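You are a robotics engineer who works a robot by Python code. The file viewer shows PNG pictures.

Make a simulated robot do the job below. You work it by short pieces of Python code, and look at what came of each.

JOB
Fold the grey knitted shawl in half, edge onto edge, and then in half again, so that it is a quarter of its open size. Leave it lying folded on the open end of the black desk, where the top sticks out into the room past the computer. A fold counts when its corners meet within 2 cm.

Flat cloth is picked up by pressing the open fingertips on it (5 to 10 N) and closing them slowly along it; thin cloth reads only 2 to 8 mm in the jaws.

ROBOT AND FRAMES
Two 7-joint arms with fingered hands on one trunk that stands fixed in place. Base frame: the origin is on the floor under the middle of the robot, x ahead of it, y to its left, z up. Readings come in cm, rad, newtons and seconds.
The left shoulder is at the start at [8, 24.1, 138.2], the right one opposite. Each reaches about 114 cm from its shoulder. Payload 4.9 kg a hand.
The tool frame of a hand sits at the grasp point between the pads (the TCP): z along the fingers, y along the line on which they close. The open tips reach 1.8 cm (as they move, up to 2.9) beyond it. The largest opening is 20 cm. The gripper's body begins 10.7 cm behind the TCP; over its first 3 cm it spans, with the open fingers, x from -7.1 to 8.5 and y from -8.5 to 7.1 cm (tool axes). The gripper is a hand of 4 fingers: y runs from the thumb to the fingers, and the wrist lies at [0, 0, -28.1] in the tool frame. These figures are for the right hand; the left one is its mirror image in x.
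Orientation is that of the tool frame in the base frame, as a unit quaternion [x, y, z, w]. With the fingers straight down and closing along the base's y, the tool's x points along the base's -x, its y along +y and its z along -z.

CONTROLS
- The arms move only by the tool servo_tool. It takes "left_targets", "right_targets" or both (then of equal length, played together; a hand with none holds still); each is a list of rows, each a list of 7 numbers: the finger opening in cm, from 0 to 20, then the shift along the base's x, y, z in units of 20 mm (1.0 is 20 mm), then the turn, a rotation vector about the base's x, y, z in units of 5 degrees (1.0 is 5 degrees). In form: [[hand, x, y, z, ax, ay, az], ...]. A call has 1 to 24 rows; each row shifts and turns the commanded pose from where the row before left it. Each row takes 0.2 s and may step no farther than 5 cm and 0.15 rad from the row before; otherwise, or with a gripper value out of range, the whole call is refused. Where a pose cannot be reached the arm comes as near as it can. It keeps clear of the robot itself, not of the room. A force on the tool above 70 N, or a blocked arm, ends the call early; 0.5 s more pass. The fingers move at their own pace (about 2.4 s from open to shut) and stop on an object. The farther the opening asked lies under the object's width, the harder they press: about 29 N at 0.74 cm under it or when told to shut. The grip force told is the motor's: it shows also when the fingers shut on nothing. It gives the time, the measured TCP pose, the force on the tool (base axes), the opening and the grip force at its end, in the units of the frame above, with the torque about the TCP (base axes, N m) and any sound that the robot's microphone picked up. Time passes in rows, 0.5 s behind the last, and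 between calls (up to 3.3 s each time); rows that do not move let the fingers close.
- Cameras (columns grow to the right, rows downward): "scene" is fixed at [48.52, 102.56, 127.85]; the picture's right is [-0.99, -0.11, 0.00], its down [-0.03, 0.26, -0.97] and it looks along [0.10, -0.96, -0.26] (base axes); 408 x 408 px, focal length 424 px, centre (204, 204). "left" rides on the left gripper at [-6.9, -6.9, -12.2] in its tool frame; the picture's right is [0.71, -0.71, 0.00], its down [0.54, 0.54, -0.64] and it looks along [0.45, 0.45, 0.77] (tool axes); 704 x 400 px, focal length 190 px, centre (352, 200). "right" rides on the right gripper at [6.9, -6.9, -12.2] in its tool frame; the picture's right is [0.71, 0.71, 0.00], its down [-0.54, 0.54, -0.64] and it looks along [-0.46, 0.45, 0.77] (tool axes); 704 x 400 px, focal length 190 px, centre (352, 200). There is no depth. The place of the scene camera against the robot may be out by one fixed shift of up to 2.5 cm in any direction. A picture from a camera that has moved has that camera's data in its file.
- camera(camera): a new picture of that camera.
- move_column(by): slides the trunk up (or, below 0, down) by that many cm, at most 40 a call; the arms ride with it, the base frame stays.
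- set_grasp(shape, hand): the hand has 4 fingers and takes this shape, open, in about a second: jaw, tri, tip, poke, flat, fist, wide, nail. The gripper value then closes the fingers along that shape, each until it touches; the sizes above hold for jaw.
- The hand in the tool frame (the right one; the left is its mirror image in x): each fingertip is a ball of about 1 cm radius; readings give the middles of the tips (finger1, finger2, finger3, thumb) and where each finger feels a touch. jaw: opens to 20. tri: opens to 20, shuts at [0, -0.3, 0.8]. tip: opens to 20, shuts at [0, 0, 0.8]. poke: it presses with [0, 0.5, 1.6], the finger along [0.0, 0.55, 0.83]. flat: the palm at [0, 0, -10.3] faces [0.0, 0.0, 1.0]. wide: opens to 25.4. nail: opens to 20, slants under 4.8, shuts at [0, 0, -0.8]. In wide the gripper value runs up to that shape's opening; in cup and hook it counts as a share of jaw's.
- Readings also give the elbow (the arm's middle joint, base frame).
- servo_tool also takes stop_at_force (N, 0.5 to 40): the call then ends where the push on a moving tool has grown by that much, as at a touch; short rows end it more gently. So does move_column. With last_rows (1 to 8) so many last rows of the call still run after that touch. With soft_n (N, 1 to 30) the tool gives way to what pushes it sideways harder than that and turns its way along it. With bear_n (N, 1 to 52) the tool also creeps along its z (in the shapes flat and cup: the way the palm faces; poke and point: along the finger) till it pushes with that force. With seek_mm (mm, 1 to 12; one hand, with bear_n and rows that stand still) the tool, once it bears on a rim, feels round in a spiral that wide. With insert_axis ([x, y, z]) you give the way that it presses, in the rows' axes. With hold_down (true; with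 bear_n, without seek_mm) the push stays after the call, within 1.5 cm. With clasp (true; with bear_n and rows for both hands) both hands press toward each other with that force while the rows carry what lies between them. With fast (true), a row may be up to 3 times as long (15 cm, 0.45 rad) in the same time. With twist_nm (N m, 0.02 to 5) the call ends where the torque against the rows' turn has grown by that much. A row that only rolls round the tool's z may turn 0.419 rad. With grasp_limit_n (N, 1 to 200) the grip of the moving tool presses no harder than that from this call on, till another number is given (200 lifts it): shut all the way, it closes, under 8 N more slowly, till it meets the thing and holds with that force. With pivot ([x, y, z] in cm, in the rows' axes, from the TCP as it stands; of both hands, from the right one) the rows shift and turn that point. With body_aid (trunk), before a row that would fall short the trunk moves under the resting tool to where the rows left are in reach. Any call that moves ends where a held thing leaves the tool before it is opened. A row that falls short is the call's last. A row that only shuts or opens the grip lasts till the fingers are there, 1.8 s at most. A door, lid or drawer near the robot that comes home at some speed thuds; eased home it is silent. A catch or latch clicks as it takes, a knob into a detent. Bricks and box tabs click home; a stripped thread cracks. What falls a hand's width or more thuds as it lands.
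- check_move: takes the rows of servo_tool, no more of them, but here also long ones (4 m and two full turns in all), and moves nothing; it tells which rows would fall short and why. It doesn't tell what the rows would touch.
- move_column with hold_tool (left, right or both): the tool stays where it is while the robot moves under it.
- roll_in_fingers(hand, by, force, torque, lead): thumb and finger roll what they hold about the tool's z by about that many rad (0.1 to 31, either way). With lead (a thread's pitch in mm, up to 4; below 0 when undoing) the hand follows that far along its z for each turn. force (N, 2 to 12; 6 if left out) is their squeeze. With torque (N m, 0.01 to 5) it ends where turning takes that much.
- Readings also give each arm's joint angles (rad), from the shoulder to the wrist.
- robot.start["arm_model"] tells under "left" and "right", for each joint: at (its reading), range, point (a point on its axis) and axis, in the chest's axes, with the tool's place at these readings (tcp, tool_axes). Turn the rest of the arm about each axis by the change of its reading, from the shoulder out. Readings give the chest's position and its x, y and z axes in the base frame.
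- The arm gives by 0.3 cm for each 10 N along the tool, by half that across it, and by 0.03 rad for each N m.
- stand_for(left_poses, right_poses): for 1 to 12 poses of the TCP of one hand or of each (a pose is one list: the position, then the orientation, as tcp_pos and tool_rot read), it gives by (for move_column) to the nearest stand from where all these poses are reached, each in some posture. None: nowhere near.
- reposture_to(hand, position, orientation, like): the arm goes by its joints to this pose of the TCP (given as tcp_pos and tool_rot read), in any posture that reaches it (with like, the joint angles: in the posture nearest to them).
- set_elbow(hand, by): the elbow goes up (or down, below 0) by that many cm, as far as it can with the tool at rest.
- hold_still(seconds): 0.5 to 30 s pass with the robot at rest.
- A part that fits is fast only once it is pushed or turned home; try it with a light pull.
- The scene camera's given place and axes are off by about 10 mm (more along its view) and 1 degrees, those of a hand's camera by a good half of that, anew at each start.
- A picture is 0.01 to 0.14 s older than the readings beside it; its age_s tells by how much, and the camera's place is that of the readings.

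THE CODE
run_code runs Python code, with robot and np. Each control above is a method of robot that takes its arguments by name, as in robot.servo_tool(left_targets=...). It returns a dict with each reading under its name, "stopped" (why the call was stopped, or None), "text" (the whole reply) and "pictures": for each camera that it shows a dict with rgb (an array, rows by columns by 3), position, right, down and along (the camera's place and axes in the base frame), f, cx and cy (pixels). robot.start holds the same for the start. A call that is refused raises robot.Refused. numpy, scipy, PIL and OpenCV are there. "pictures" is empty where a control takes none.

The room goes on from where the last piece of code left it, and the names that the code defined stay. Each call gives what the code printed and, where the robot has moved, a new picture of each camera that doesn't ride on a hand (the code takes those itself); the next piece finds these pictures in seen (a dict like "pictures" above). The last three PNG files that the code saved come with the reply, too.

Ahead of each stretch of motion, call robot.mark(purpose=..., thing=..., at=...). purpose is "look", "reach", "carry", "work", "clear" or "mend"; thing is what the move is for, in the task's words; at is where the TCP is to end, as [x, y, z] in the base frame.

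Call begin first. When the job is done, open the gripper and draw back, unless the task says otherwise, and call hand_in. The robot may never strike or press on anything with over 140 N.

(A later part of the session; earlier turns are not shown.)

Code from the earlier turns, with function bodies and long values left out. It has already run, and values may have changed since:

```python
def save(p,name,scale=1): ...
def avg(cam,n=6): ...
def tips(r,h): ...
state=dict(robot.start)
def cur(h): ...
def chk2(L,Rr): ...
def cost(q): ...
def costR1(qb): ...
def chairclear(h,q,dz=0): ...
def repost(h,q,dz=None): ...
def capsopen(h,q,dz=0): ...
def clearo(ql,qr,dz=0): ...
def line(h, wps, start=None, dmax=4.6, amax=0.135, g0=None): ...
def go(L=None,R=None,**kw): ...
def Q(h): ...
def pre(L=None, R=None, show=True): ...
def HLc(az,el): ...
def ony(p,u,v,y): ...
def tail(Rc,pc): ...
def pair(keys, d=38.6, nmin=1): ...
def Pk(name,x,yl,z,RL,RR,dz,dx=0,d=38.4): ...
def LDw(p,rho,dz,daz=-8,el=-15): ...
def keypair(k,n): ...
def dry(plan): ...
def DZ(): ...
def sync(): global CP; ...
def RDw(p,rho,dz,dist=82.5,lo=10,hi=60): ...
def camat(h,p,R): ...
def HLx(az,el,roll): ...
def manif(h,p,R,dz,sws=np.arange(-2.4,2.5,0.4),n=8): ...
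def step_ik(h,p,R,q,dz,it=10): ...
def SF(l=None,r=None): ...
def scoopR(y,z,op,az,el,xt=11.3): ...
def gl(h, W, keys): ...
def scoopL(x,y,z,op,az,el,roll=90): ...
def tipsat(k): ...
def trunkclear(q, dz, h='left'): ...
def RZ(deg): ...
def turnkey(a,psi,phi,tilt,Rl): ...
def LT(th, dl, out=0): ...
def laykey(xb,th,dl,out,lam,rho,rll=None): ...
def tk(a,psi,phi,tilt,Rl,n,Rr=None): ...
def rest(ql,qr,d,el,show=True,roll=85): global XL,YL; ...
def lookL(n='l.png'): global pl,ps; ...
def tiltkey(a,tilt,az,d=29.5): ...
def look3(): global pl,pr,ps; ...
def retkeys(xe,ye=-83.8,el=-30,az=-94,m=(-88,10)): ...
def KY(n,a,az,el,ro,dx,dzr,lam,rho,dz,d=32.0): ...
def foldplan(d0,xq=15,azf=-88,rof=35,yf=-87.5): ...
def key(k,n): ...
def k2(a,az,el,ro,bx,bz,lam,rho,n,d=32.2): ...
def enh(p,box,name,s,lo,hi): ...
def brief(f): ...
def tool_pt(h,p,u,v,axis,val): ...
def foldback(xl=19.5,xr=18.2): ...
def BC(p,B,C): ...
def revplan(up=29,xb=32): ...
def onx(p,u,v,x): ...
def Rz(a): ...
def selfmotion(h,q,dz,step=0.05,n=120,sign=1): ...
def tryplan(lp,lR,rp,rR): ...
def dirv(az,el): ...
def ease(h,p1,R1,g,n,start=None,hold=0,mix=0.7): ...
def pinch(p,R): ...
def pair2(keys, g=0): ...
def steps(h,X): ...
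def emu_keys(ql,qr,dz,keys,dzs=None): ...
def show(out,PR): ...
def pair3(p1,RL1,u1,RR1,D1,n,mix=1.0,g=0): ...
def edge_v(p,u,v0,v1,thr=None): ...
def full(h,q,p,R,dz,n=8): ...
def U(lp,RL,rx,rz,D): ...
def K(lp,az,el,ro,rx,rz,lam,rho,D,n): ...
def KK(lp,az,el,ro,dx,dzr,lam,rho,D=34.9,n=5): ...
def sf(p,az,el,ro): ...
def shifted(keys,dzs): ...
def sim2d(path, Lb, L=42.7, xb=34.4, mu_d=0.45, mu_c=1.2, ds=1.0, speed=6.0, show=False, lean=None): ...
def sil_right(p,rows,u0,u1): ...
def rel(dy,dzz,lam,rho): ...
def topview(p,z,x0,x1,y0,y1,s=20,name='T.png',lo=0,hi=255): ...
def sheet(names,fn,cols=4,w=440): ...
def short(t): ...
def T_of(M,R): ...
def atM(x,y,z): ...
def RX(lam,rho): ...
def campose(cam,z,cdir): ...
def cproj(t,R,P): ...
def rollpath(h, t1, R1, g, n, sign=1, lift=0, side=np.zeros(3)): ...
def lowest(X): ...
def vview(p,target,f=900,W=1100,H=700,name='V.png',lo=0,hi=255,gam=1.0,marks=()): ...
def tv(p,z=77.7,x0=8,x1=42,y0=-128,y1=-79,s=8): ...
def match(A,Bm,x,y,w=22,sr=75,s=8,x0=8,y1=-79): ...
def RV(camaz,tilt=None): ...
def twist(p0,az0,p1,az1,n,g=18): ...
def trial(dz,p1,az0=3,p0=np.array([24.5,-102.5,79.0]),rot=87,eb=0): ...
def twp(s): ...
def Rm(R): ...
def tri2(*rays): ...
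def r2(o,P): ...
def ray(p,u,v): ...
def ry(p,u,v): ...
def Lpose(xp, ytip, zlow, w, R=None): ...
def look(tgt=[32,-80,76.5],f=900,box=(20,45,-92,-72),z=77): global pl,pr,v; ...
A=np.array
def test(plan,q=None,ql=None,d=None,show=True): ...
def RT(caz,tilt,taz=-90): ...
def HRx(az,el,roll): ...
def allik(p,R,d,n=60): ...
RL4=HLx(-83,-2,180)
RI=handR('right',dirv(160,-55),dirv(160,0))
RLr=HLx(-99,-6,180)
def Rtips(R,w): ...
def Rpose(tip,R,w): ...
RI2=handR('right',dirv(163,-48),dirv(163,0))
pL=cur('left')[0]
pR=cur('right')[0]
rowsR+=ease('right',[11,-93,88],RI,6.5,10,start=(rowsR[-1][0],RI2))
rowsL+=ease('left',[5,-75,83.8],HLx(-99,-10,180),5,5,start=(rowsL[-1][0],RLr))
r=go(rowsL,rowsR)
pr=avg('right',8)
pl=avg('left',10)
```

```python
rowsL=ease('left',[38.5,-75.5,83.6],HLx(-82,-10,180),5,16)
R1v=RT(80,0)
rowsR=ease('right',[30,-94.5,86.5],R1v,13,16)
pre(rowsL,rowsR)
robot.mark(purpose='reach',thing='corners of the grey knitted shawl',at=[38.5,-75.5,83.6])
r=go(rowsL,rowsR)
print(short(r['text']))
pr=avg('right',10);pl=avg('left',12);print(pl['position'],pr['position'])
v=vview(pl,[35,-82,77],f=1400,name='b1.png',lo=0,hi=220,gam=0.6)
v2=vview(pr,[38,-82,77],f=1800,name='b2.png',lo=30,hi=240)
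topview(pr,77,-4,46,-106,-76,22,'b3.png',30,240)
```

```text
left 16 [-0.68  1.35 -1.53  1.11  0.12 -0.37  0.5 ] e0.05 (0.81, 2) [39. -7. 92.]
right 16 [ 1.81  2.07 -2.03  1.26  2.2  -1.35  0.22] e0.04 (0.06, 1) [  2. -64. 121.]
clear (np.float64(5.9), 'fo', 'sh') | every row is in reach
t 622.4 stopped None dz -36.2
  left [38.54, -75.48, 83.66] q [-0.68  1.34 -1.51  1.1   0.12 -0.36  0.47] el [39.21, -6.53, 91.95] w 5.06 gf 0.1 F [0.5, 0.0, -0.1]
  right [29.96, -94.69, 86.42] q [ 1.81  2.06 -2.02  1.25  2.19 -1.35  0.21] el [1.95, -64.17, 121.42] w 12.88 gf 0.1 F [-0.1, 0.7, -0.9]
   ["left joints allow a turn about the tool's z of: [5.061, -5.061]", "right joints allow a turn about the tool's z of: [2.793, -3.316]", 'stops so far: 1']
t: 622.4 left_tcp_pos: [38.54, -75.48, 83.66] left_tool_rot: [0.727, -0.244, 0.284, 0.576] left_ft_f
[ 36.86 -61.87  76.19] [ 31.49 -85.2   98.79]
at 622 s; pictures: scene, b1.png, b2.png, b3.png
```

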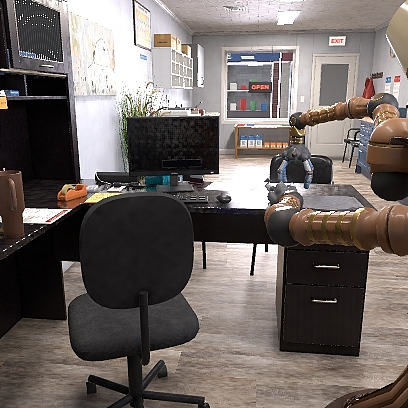

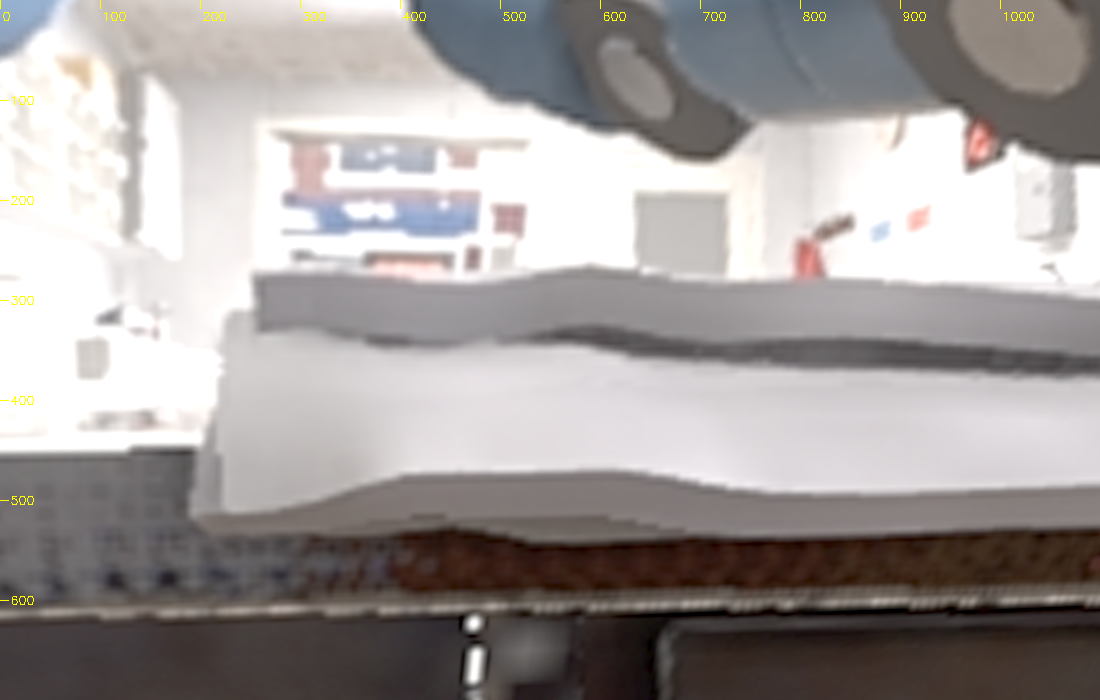

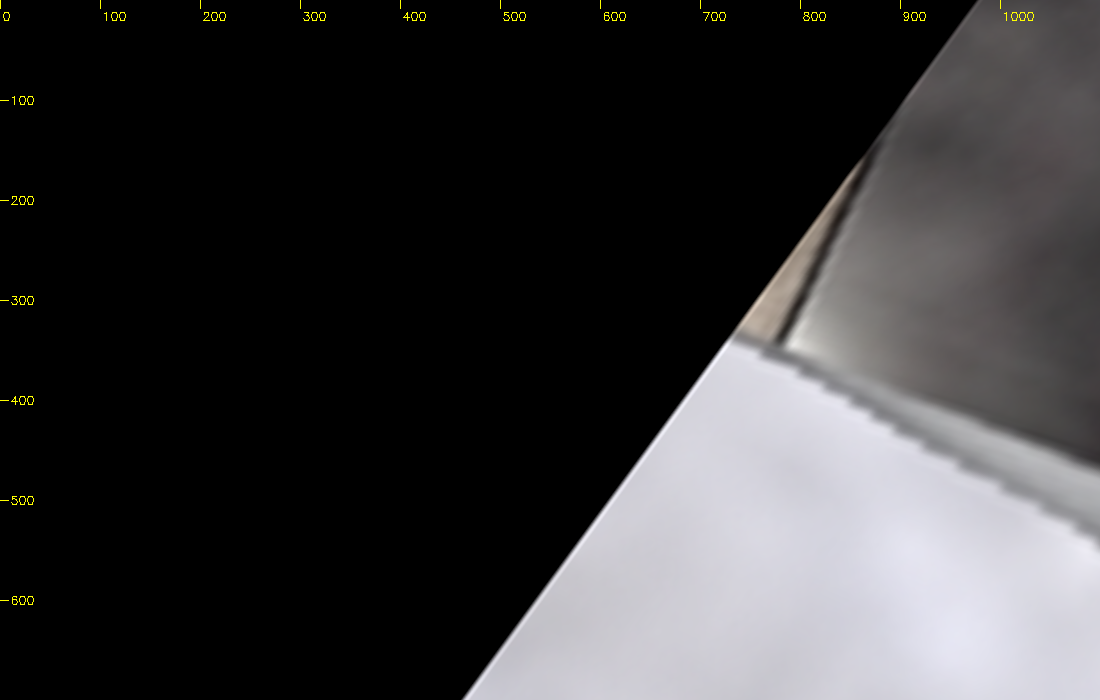

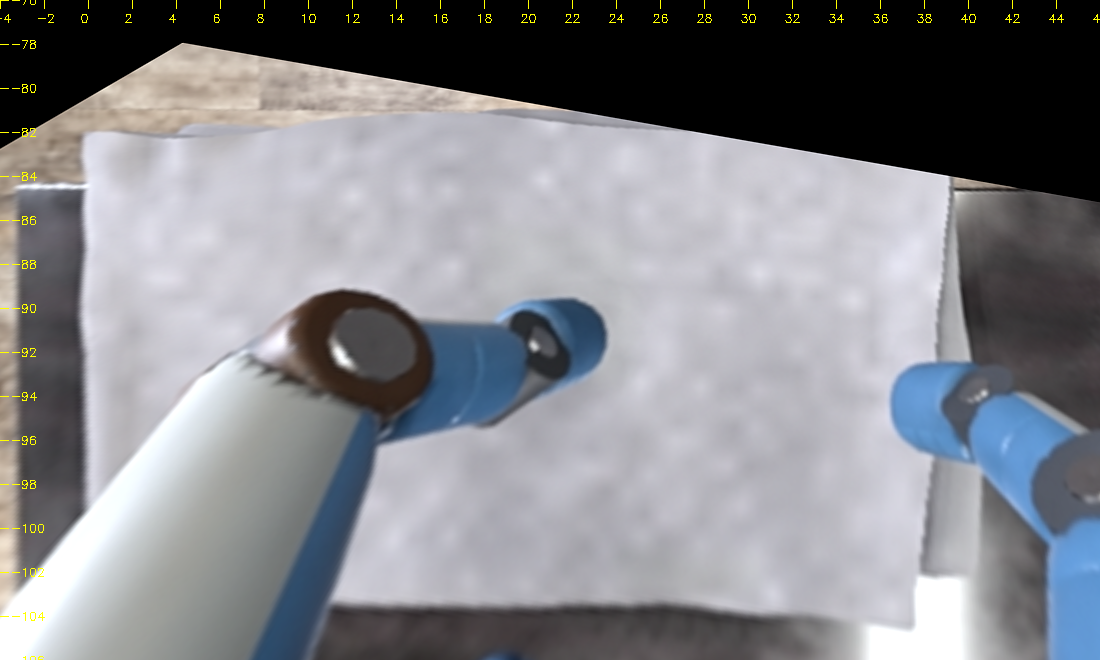

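```python
rowsR=line('right',[([30,-94.5,81],R1v,13,3)],g0=13)
robot.mark(purpose='mend',thing='grey knitted shawl',at=[30,-92.4,79.1])
r=go(None,rowsR)
rowsR=line('right',[([30,-94.5,78.6],R1v,13,5)],g0=13)
r=go(None,rowsR,stop_at_force=4.5)
print(short(r['text']))
pR=cur('right')[0]
R2v=RT(83.5,0)
rowsR=line('right',[(pR+[0,0.2,-0.1],R1v,13,1),(pR+[0,2.15,-0.1],R2v,13,5),(pR+[0,2.15,2.0],R2v,13,2)],g0=13)
rowsR+=ease('right',[32,-92,86.5],RT(35,0),7,8,start=(rowsR[-1][0],R2v))
rowsL=line('left',[(cur('left')[0],cur('left')[1],5,8)],g0=5)+ease('left',[36,-75.5,78],HLx(-85,-2,180),7,8)
pre(rowsL,rowsR)
r=go(rowsL,rowsR)
print(short(r['text']))
pr=avg('right',10);pl=avg('left',12);print(pl['position'],pr['position'])
v=vview(pl,[35,-81,76],f=1200,name='b1.png',lo=0,hi=220,gam=0.6)
v2=vview(pr,[37,-81,76],f=1600,name='b2.png',lo=30,hi=240)
topview(pr,76,26,46,-94,-74,44,'b3.png',40,240)
```

```text
t 623.5 stopped None dz -35.9
  left [38.5, -75.49, 83.67] q [-0.68  1.34 -1.51  1.1   0.12 -0.36  0.47] el [39.21, -6.53, 91.95] w 5.06 gf 0.1 F [-0.7, 0.6, 0.5]
  right [30.18, -94.42, 80.9] q [ 1.81  2.01 -2.05  1.3   2.14 -1.28  0.25] el [1.31, -64.99, 119.27] w 12.88 gf 0.0 F [0.6, 0.3, 0.4]
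   ["right joints allow a turn about the tool's z of: [2.793, -3.316]", 'stops so far: 1']
t 625.2 stopped stopped in row 5 (right hand): the force on the tool changed by as much as was asked; the commanded pose now lies on the row's line, as far along as the tool got dz -35.8
  left [38.58, -75.5, 83.62] q [-0.68  1.34 -1.51  1.1   0.12 -0.36  0.47] el [39.17, -6.72, 91.81] w 5.06 gf 0.0 F [0.7, 0.1, 0.2]
  right [29.85, -94.45, 79.33] q [ 1.81  1.99 -2.07  1.31  2.13 -1.24  0.26] el [1.48, -65.41, 118.99] w 12.95 gf 0.0 F [0.6, 0.9, 3.9]
   ["right joints allow a turn about the tool's z of: [2.967, -3.316]", 'stops so far: 1', "stopped in row 5 (right hand): the force on the tool changed by as much as was asked; the commanded pose now lies on the row's line, as far along as the tool got"]
t: 625.2 left_tcp_pos: [38.58, -75.5, 83.62] left_tool_rot: [0.727, -0.244, 0.284, 0.576] left_ft_fo
left 16 [-0.75  1.04 -1.19  1.03 -0.35 -0.19  0.49] e0.05 (0.82, 2) [34. -6. 81.]
right 16 [ 1.78  2.13 -2.09  1.34  2.27 -1.28  1.04] e0.03 (0.03, 1) [  3. -63. 124.]
clear (np.float64(6.9), 'fing', 'cam') | every row is in reach
t 629.0 stopped None dz -35.8
  left [36.0, -75.56, 78.05] q [-0.76  1.03 -1.16  1.02 -0.34 -0.19  0.47] el [33.93, -5.6, 80.63] w 7.0 gf 0.0 F [-0.4, -0.2, 0.6]
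  right [32.22, -92.08, 86.33] q [ 1.81  2.08 -2.    1.34  2.19 -1.32  1.07] el [2.11, -63.52, 122.54] w 7.0 gf 0.2 F [0.4, 0.7, -0.5]
   ["left joints allow a turn about the tool's z of: [5.236, -5.585]", "right joints allow a turn about the tool's z of: [1.92, -4.014]", 'stops so far: 1']
t: 629.0 left_tcp_pos: [36.0, -75.56, 78.05] left_tool_rot: [0.677, -0.246, 0.293, 0.629] left_ft_fo
[ 34.83 -63.    68.77] [ 39.83 -86.59  98.62]
at 629 s; pictures: scene, b1.png, b2.png, b3.png
```

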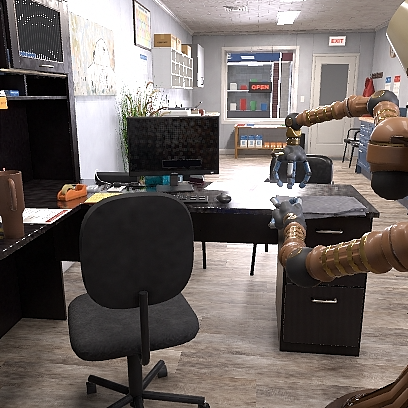

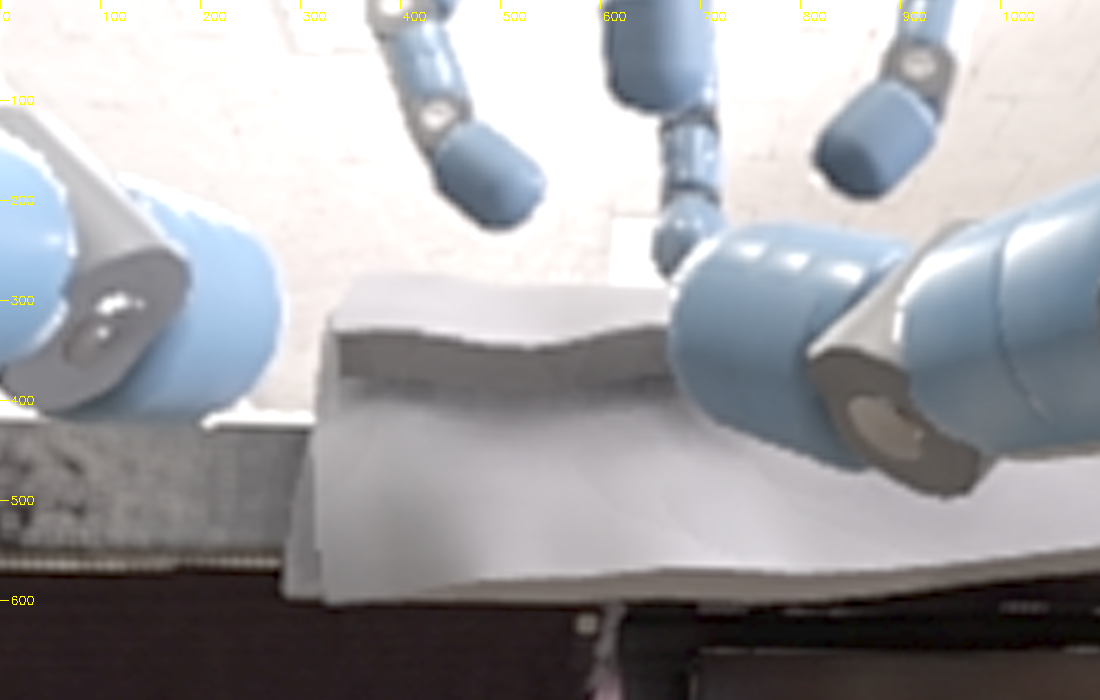

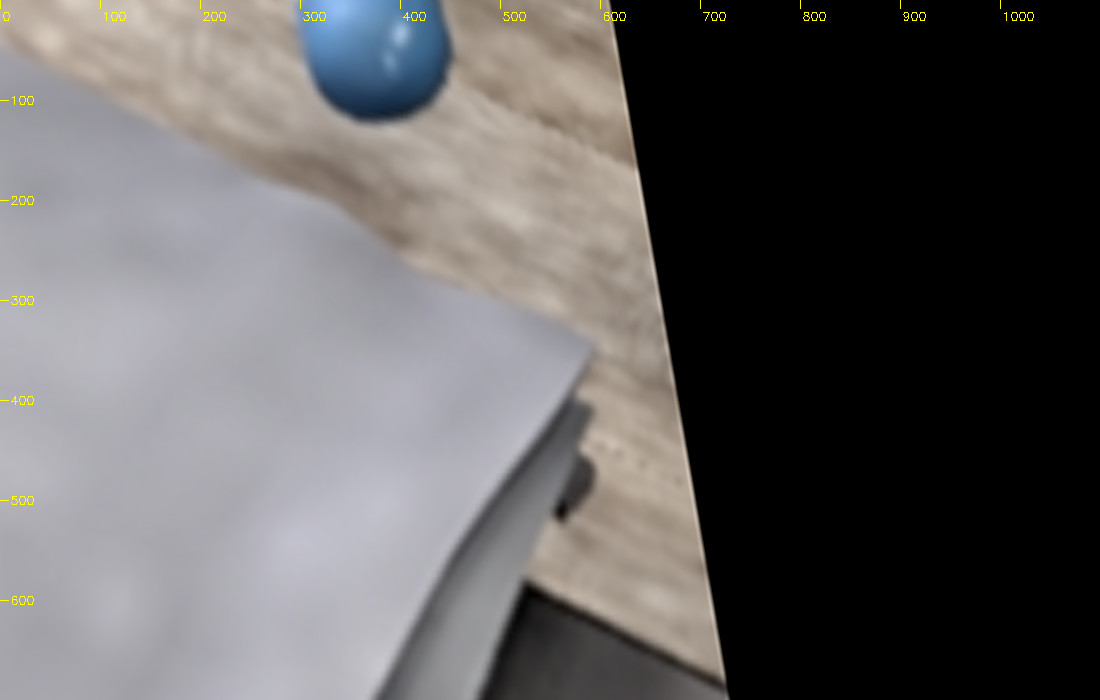

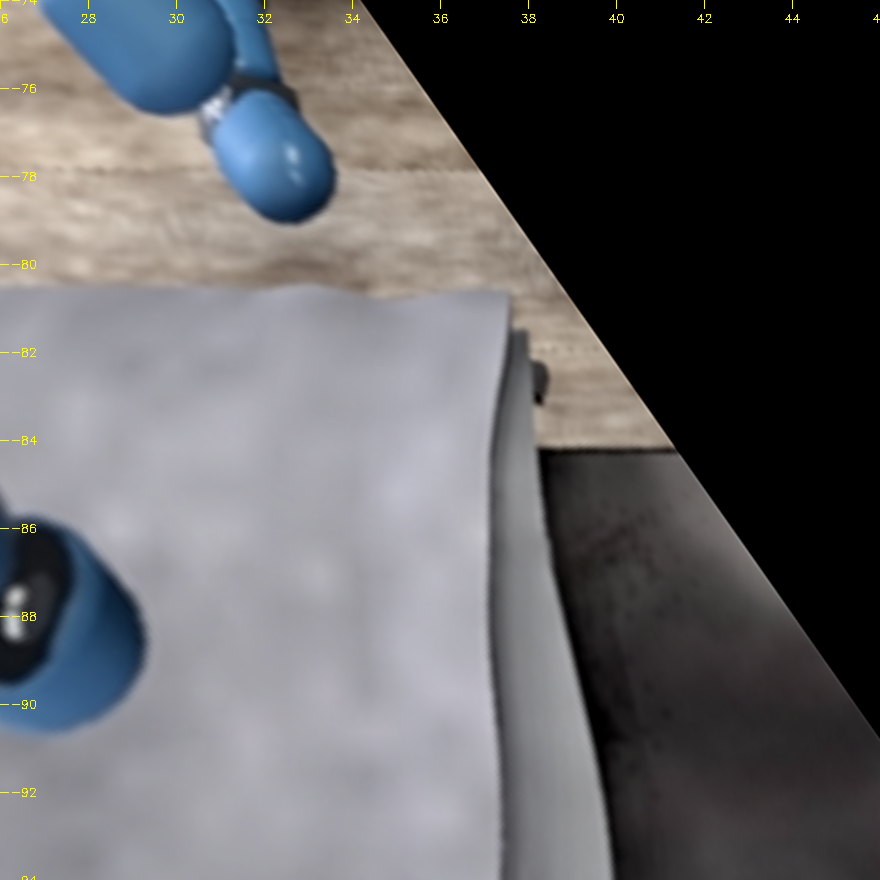

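```python
RL7=HLx(-87,0,180)
rowsL=[(A([35.3,-76.3,77.5]),RL7,6.5),(A([34.6,-77.4,77.0]),RL7,6.5),(A([34.2,-78.5,76.9]),RL7,6.5),(A([34.2,-79.2,76.9]),RL7,6.5),(A([34.2,-79.45,77.0]),RL7,6.5),
 (A([34.4,-79.5,77.4]),RL7,6.0),(A([34.7,-79.55,77.85]),RL7,5.3),(A([35.1,-79.6,78.3]),RL7,4.6),(A([35.4,-79.9,78.6]),RL7,3.8),(A([35.4,-80.0,78.6]),RL7,0)]
rowsL+=line('left',[([35.4,-80.1,81.0],RL4,0,4)],start=(rowsL[-1][0],RL7),g0=0)
pre(rowsL,None)
robot.mark(purpose='reach',thing='top corner of the grey knitted shawl',at=[35.4,-80.1,81])
r=go(rowsL,None)
print(short(r['text'])); print(tips(state,'left'))
pr0=pr
pr=avg('right',8);pl=avg('left',10);print(pl['position'])
v=vview(pl,[35,-81,77],f=800,name='b1.png',lo=0,hi=220,gam=0.6)
topview(pr0,77,26,46,-106,-74,30,'b2.png',30,240)
topview(pr,77,26,46,-106,-74,30,'b3.png',30,240)
```

```text
left 14 [-0.9   1.12 -1.1   0.84 -0.37 -0.18  0.51] e0.01 (0.71, 4) [ 31. -11.  84.]
right 14 [ 1.81  2.08 -2.    1.34  2.19 -1.32  1.07] e0.00 (0.05, 1) [  2. -64. 122.]
clear (np.float64(7.1), 'fing', 'fing') | every row is in reach
t 632.8 stopped None dz -35.9
  left [35.25, -80.19, 81.12] q [-0.91  1.1  -1.05  0.83 -0.38 -0.16  0.48] el [30.09, -10.14, 84.02] w 2.72 gf 14.5 F [0.1, -0.2, 0.0]
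  right [32.19, -92.12, 86.28] q [ 1.81  2.08 -2.    1.34  2.18 -1.32  1.07] el [2.03, -63.72, 122.27] w 7.0 gf 0.1 F [-0.3, -0.3, -0.4]
   ["left joints allow a turn about the tool's z of: [5.236, -5.585]", 'stops so far: 1']
t: 632.8 left_tcp_pos: [35.25, -80.19, 81.12] left_tool_rot: [0.679, -0.235, 0.303, 0.626] left_ft_f
[[ 34.61 -80.53  79.98]
 [ 34.54 -80.52  82.01]
 [ 36.07 -80.38  82.  ]
 [ 36.37 -80.43  79.94]]
[ 34.03 -67.71  71.66]
at 633 s; pictures: scene, b1.png, b2.png, b3.png
```

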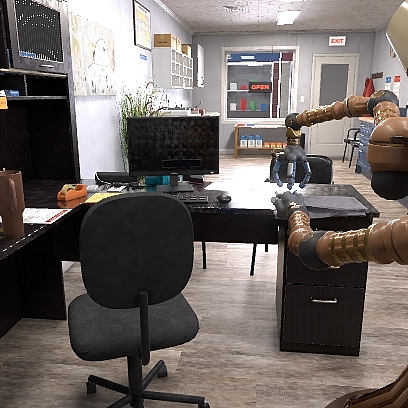

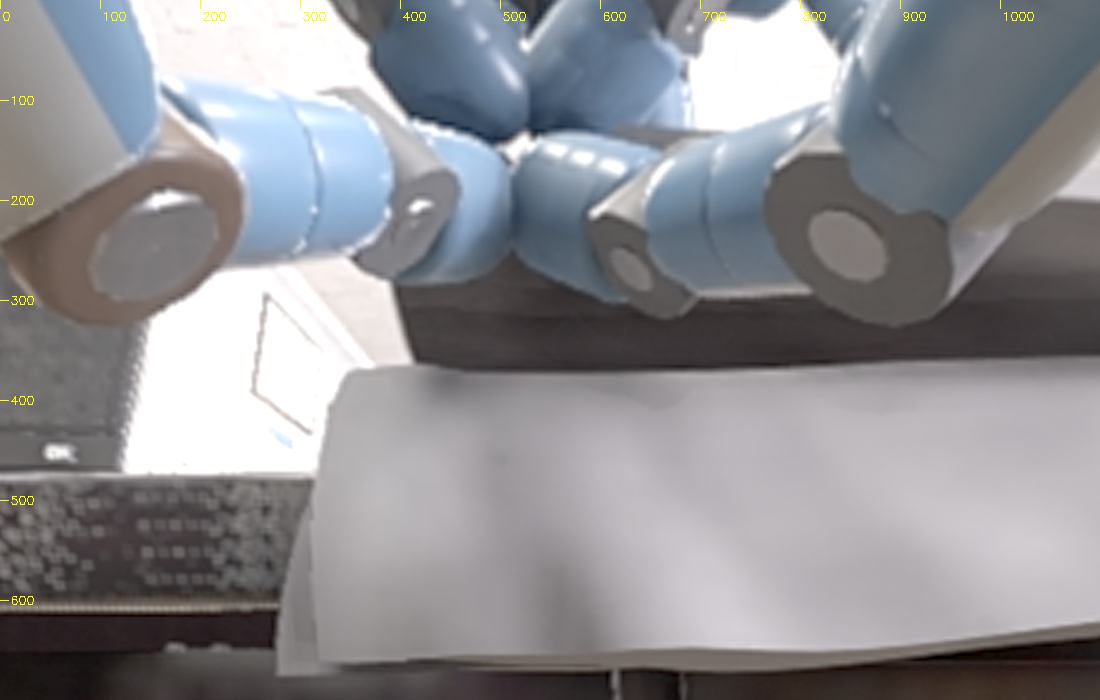

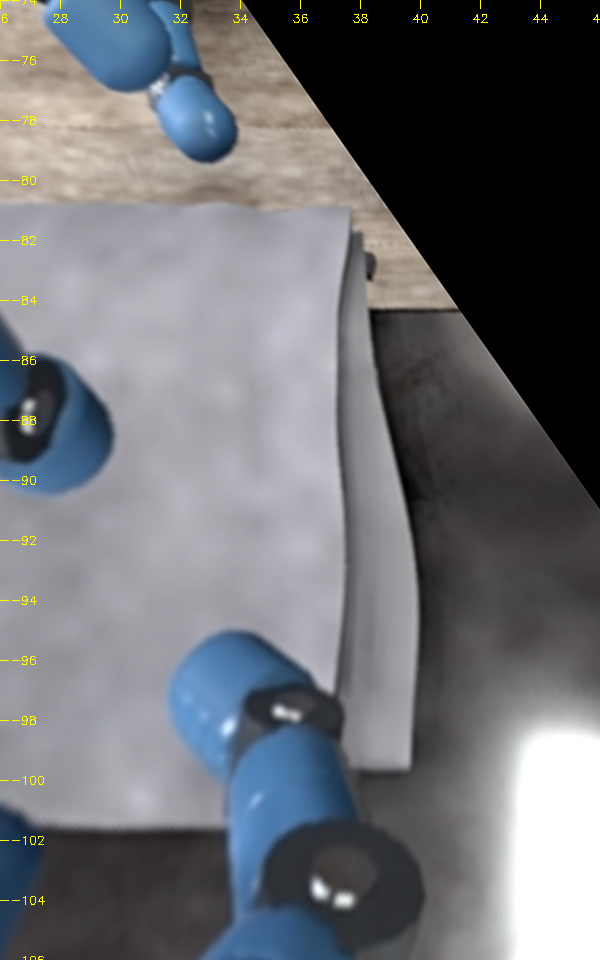

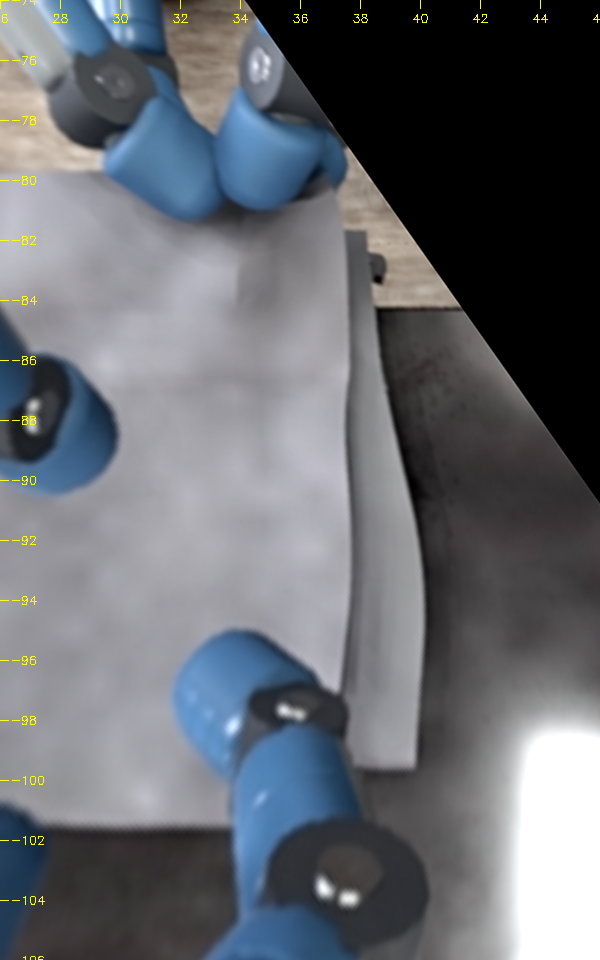

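```python
rowsL=line('left',[([35.4,-79.9,83.0],RL4,0,4),([35.5,-78.9,82.0],RL4,0,3),([35.6,-77.8,78.6],RL7,0,5)],g0=0)
pre(rowsL,None)
robot.mark(purpose='mend',thing='top corner of the grey knitted shawl',at=[35.6,-77.8,78.6])
r=go(rowsL,None)
print(short(r['text'])); print(tips(state,'left'))
pr=avg('right',8);pl=avg('left',10);print(pl['position'])
v=vview(pl,[35,-81,76],f=800,name='b1.png',lo=0,hi=220,gam=0.6)
topview(pr,77,26,46,-106,-74,30,'b3.png',30,240)
```

```text
left 12 [-0.85  1.03 -1.04  0.89 -0.41 -0.07  0.46] e0.04 (0.82, 4) [31. -8. 81.]
right 12 [ 1.81  2.08 -2.    1.34  2.18 -1.32  1.07] e0.00 (0.05, 1) [  2. -64. 122.]
clear (np.float64(6.5), 'fing', 'fing') | every row is in reach
t 639.3 stopped None dz -35.9
  left [35.82, -77.77, 78.31] q [-0.86  1.02 -1.    0.88 -0.49 -0.06  0.5 ] el [30.8, -7.94, 80.66] w 2.16 gf 14.8 F [0.2, -0.2, 0.5]
  right [32.18, -92.12, 86.28] q [ 1.82  2.08 -2.    1.34  2.18 -1.32  1.07] el [2.13, -63.81, 122.52] w 7.0 gf 0.1 F [0.0, -0.1, -0.7]
   ["left joints allow a turn about the tool's z of: [5.236, -5.76]", 'stops so far: 1']
t: 639.3 left_tcp_pos: [35.82, -77.77, 78.31] left_tool_rot: [0.661, -0.251, 0.289, 0.645] left_ft_f
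[[ 35.39 -78.1   77.26]
 [ 34.97 -78.15  79.22]
 [ 36.5  -78.03  79.16]
 [ 36.88 -78.24  77.26]]
[ 35.01 -65.54  68.59]
at 640 s; pictures: scene, b1.png, b3.png
```

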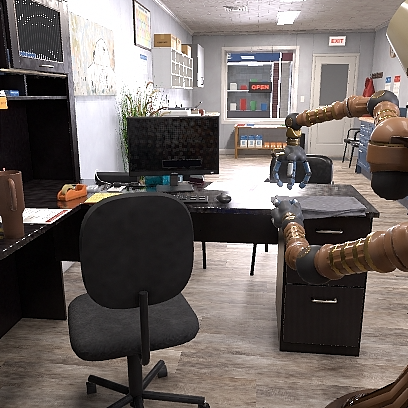

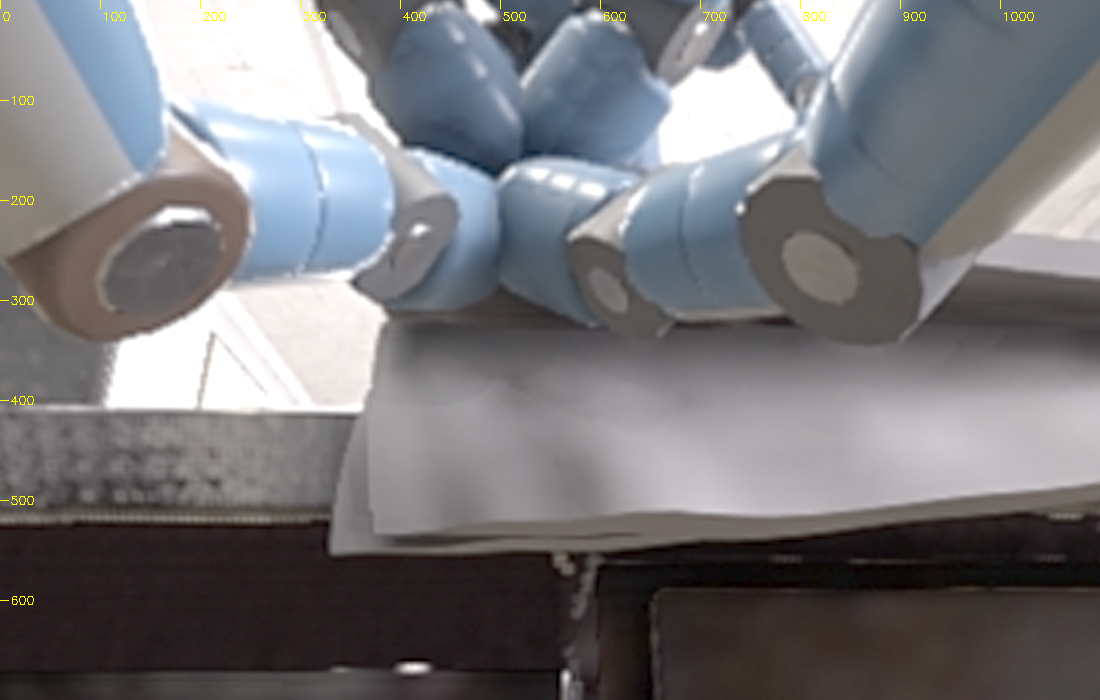

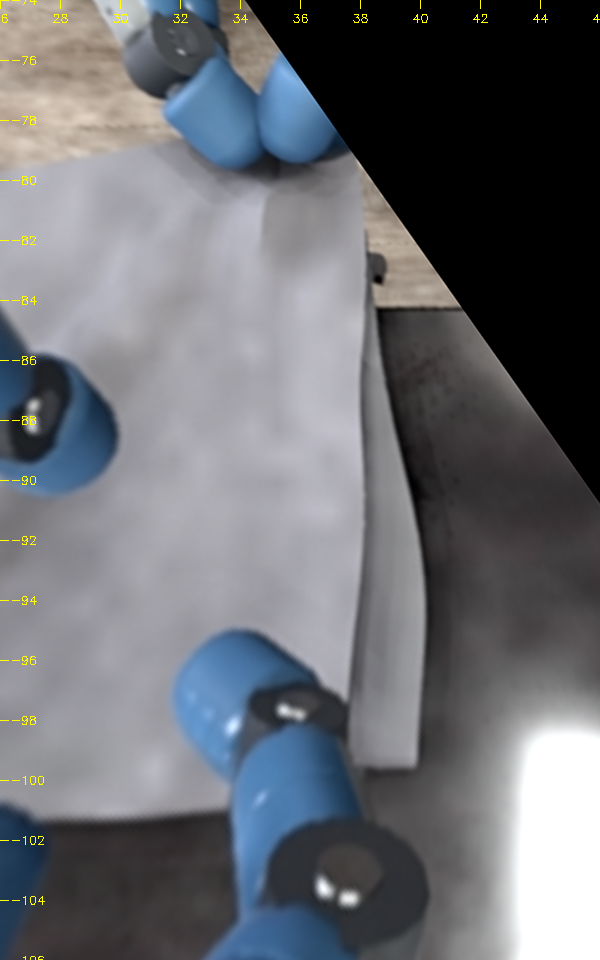

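```python
R3v=RT(90,0)
rowsL=[(A([35.8,-77.7,78.2]),RL7,4.4),(A([35.8,-77.2,77.9]),RL7,5.4),(A([35.8,-76.3,77.8]),RL7,6),(A([35.9,-75.2,78.1]),RL7,6)]
rowsL+=ease('left',[38.5,-75,84],HLx(-82,-10,180),5,8,start=(rowsL[-1][0],RL7))
rowsR=[(cur('right')[0],cur('right')[1],7)]*2+ease('right',[24.5,-93.6,81.5],R3v,16,10)
d0=DZ();qL=Q('left');qR=Q('right')
pre(rowsL,rowsR)
print(chk2(None,rowsR+[(A([24.5,-93.6,79.1]),R3v,16),(A([24.5,-101,79.1]),RT(86.5,0),16),(A([24.5,-106,79.1]),RT(86.5,0),16),(A([24.5,-105.5,82]),RT(86.5,0),16)]))
```

```text
left 12 [-0.66  1.37 -1.56  1.13  0.1  -0.38  0.55] e0.02 (0.79, 2) [40. -7. 93.]
right 12 [ 1.84  2.13 -2.23  1.37  2.33 -1.17 -0.05] e0.50 (0.03, 1) [  1. -63. 123.]
clear (np.float64(10.6), 'fing', 'fing') | every row is in reach
every row is in reach
at 643 s; pictures: scene
```

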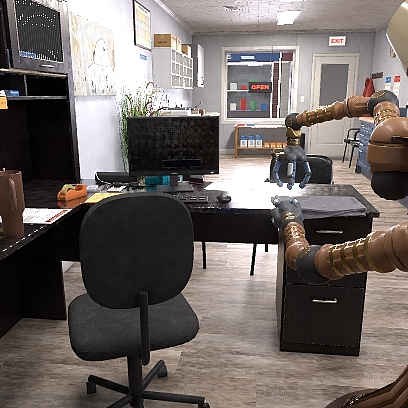

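```python
robot.mark(purpose='clear',thing='top corner of the grey knitted shawl',at=[38.5,-75,84])
r=go(rowsL,rowsR)
print(short(r['text']))
pl=avg('left',8)
v=vview(pl,[35,-81,75.5],f=1200,name='b1.png',lo=0,hi=220,gam=0.6)
robot.mark(purpose='carry',thing='folded grey knitted shawl',at=[24.5,-101,79.1])
rowsR=line('right',[([24.5,-93.6,78.6],R3v,16,6)],g0=16)
r=go(None,rowsR,stop_at_force=5)
print(short(r['text'])); print(tips(state,'right'))
pr=avg('right',6)
save(pr,'b2.png',2)
```

```text
t 646.0 stopped None dz -35.8
  left [38.52, -74.94, 83.91] q [-0.67  1.36 -1.55  1.12  0.08 -0.37  0.54] el [39.75, -6.27, 93.12] w 5.05 gf 0.0 F [0.4, 0.6, 0.6]
  right [24.24, -93.57, 81.53] q [ 1.87  2.13 -2.2   1.4   2.3  -1.16 -0.04] el [-0.4, -62.54, 124.11] w 15.97 gf 0.1 F [0.2, 1.0, 0.3]
   ["left joints allow a turn about the tool's z of: [5.061, -5.061]", "right joints allow a turn about the tool's z of: [0.349, -2.967]", 'stops so far: 1']
t: 646.0 left_tcp_pos: [38.52, -74.94, 83.91] left_tool_rot: [0.725, -0.245, 0.286, 0.577] left_ft_f
t 647.9 stopped stopped in row 6 (right hand): the force on the tool changed by as much as was asked; the commanded pose now lies on the row's line, as far along as the tool got dz -35.8
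  left [38.5, -74.94, 83.89] q [-0.67  1.36 -1.55  1.12  0.08 -0.37  0.54] el [39.75, -6.27, 93.12] w 5.05 gf 0.1 F [0.2, -0.2, 0.7]
  right [24.56, -93.56, 79.23] q [ 1.86  2.1  -2.21  1.4   2.27 -1.14 -0.02] el [-0.59, -63.33, 122.37] w 16.05 gf 0.1 F [-1.0, 0.2, 2.9]
   ["right joints allow a turn about the tool's z of: [2.967, -2.967]", 'stops so far: 1', "stopped in row 6 (right hand): the force on the tool changed by as much as was asked; the commanded pose now lies on the row's line, as far along as the tool got"]
t: 647.9 left_tcp_pos: [38.5, -74.94, 83.89] left_tool_rot: [0.725, -0.245, 0.286, 0.577] left_ft_fo
[[ 30.9  -87.2   78.5 ]
 [ 30.94 -99.95  78.3 ]
 [ 18.17 -99.94  78.36]
 [ 18.16 -87.2   78.44]]
at 648 s; pictures: scene, b1.png, b2.png
```

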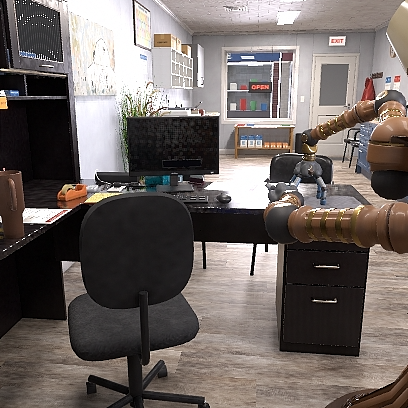

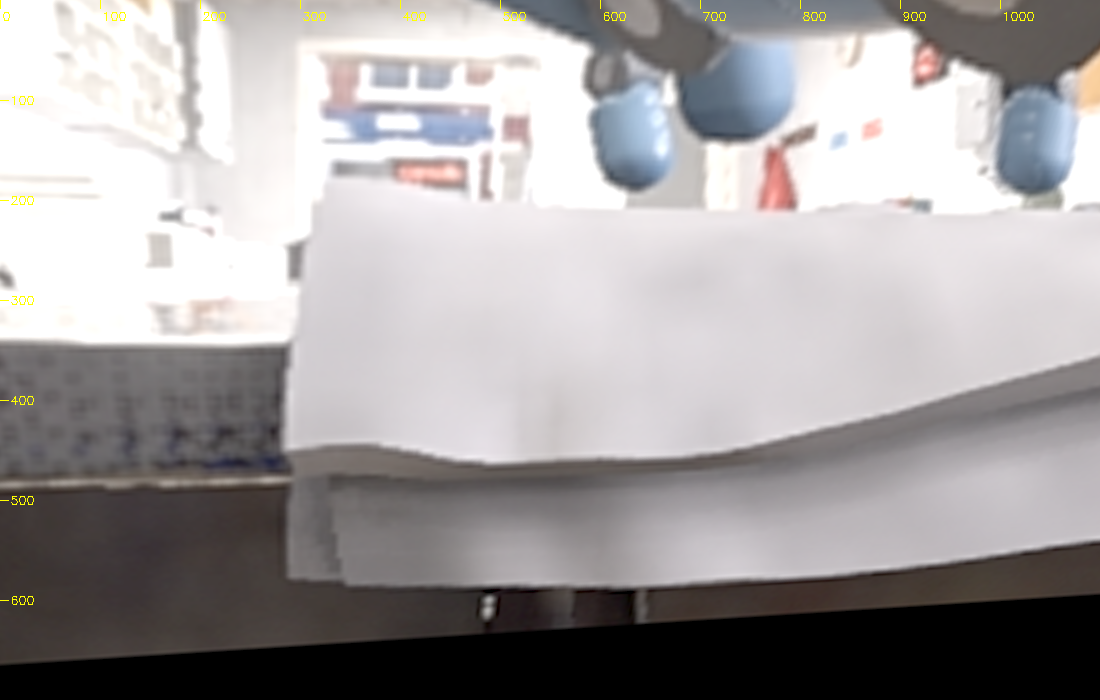

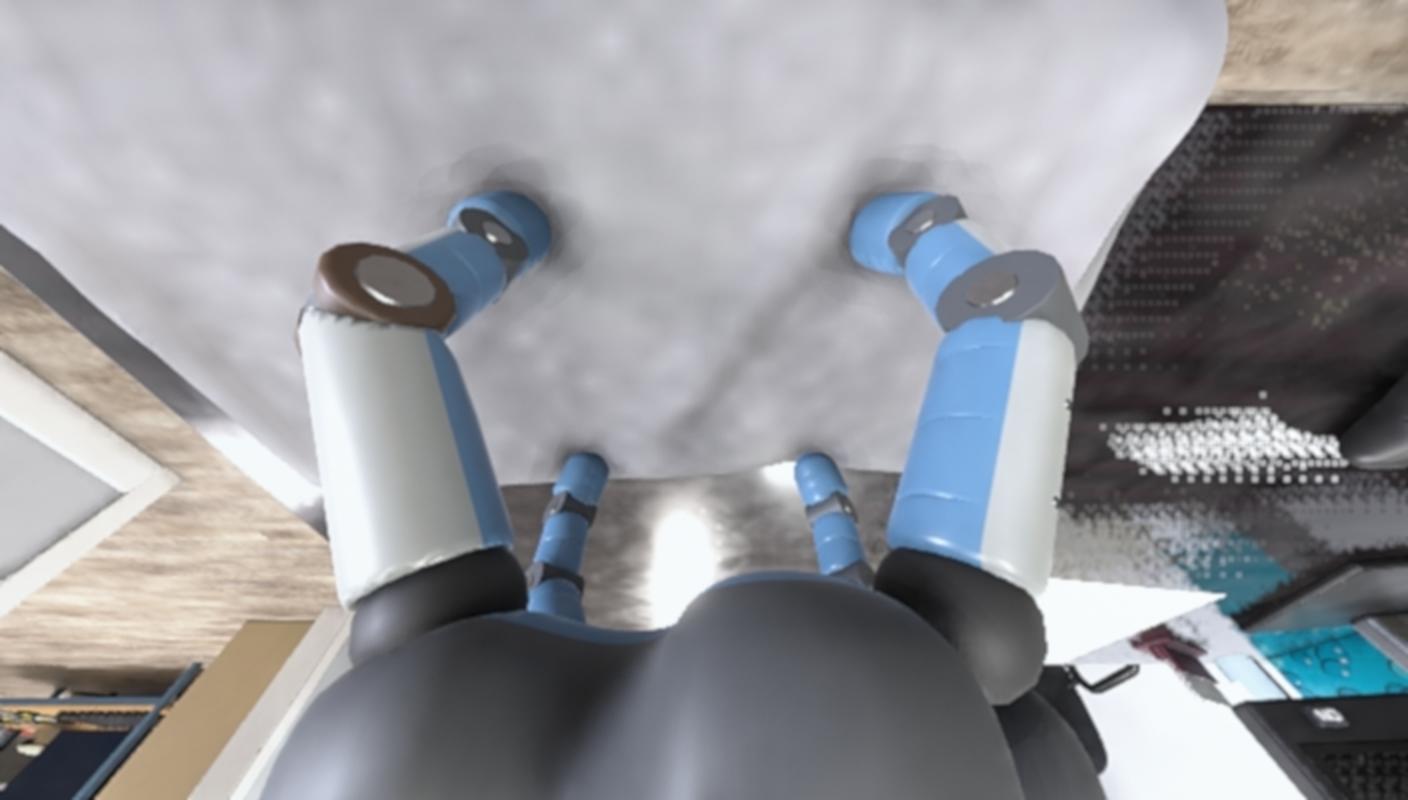

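```python
pR=cur('right')[0]
R4v=RT(86.5,0)
rowsR=line('right',[(pR,R3v,16,2),(pR+[0,-7.3,0],R4v,16,12)],g0=16)
r=go(None,rowsR,bear_n=6)
print(short(r['text'])); print(tips(state,'right'))
pl=avg('left',14);pr=avg('right',10)
v=vview(pl,[37,-85,77],f=2000,name='b1.png',lo=0,hi=230,gam=0.6)
v3=vview(pl,[20,-85,77],f=800,name='b3.png',lo=0,hi=230,gam=0.6)
save(pr,'b2.png',2)
```

```text
t 651.2 stopped None dz -35.7
  left [38.5, -74.91, 83.94] q [-0.67  1.36 -1.55  1.12  0.08 -0.37  0.54] el [39.75, -6.27, 93.12] w 5.05 gf 0.0 F [-0.1, 0.0, 0.7]
  right [24.58, -100.9, 78.79] q [ 1.77  1.96 -2.2   1.06  2.25 -1.28 -0.09] el [2.84, -66.06, 117.09] w 16.0 gf 0.1 F [-0.7, 3.0, 6.2]
   ["right joints allow a turn about the tool's z of: [3.142, -2.967]", 'stops so far: 1']
t: 651.2 left_tcp_pos: [38.5, -74.91, 83.94] left_tool_rot: [0.725, -0.245, 0.286, 0.577] left_ft_fo
[[  31.26  -95.03   78.08]
 [  30.56 -107.66   77.81]
 [  17.81 -106.86   77.84]
 [  18.65  -94.26   78.05]]
at 651 s; pictures: scene, b1.png, b3.png, b2.png
```

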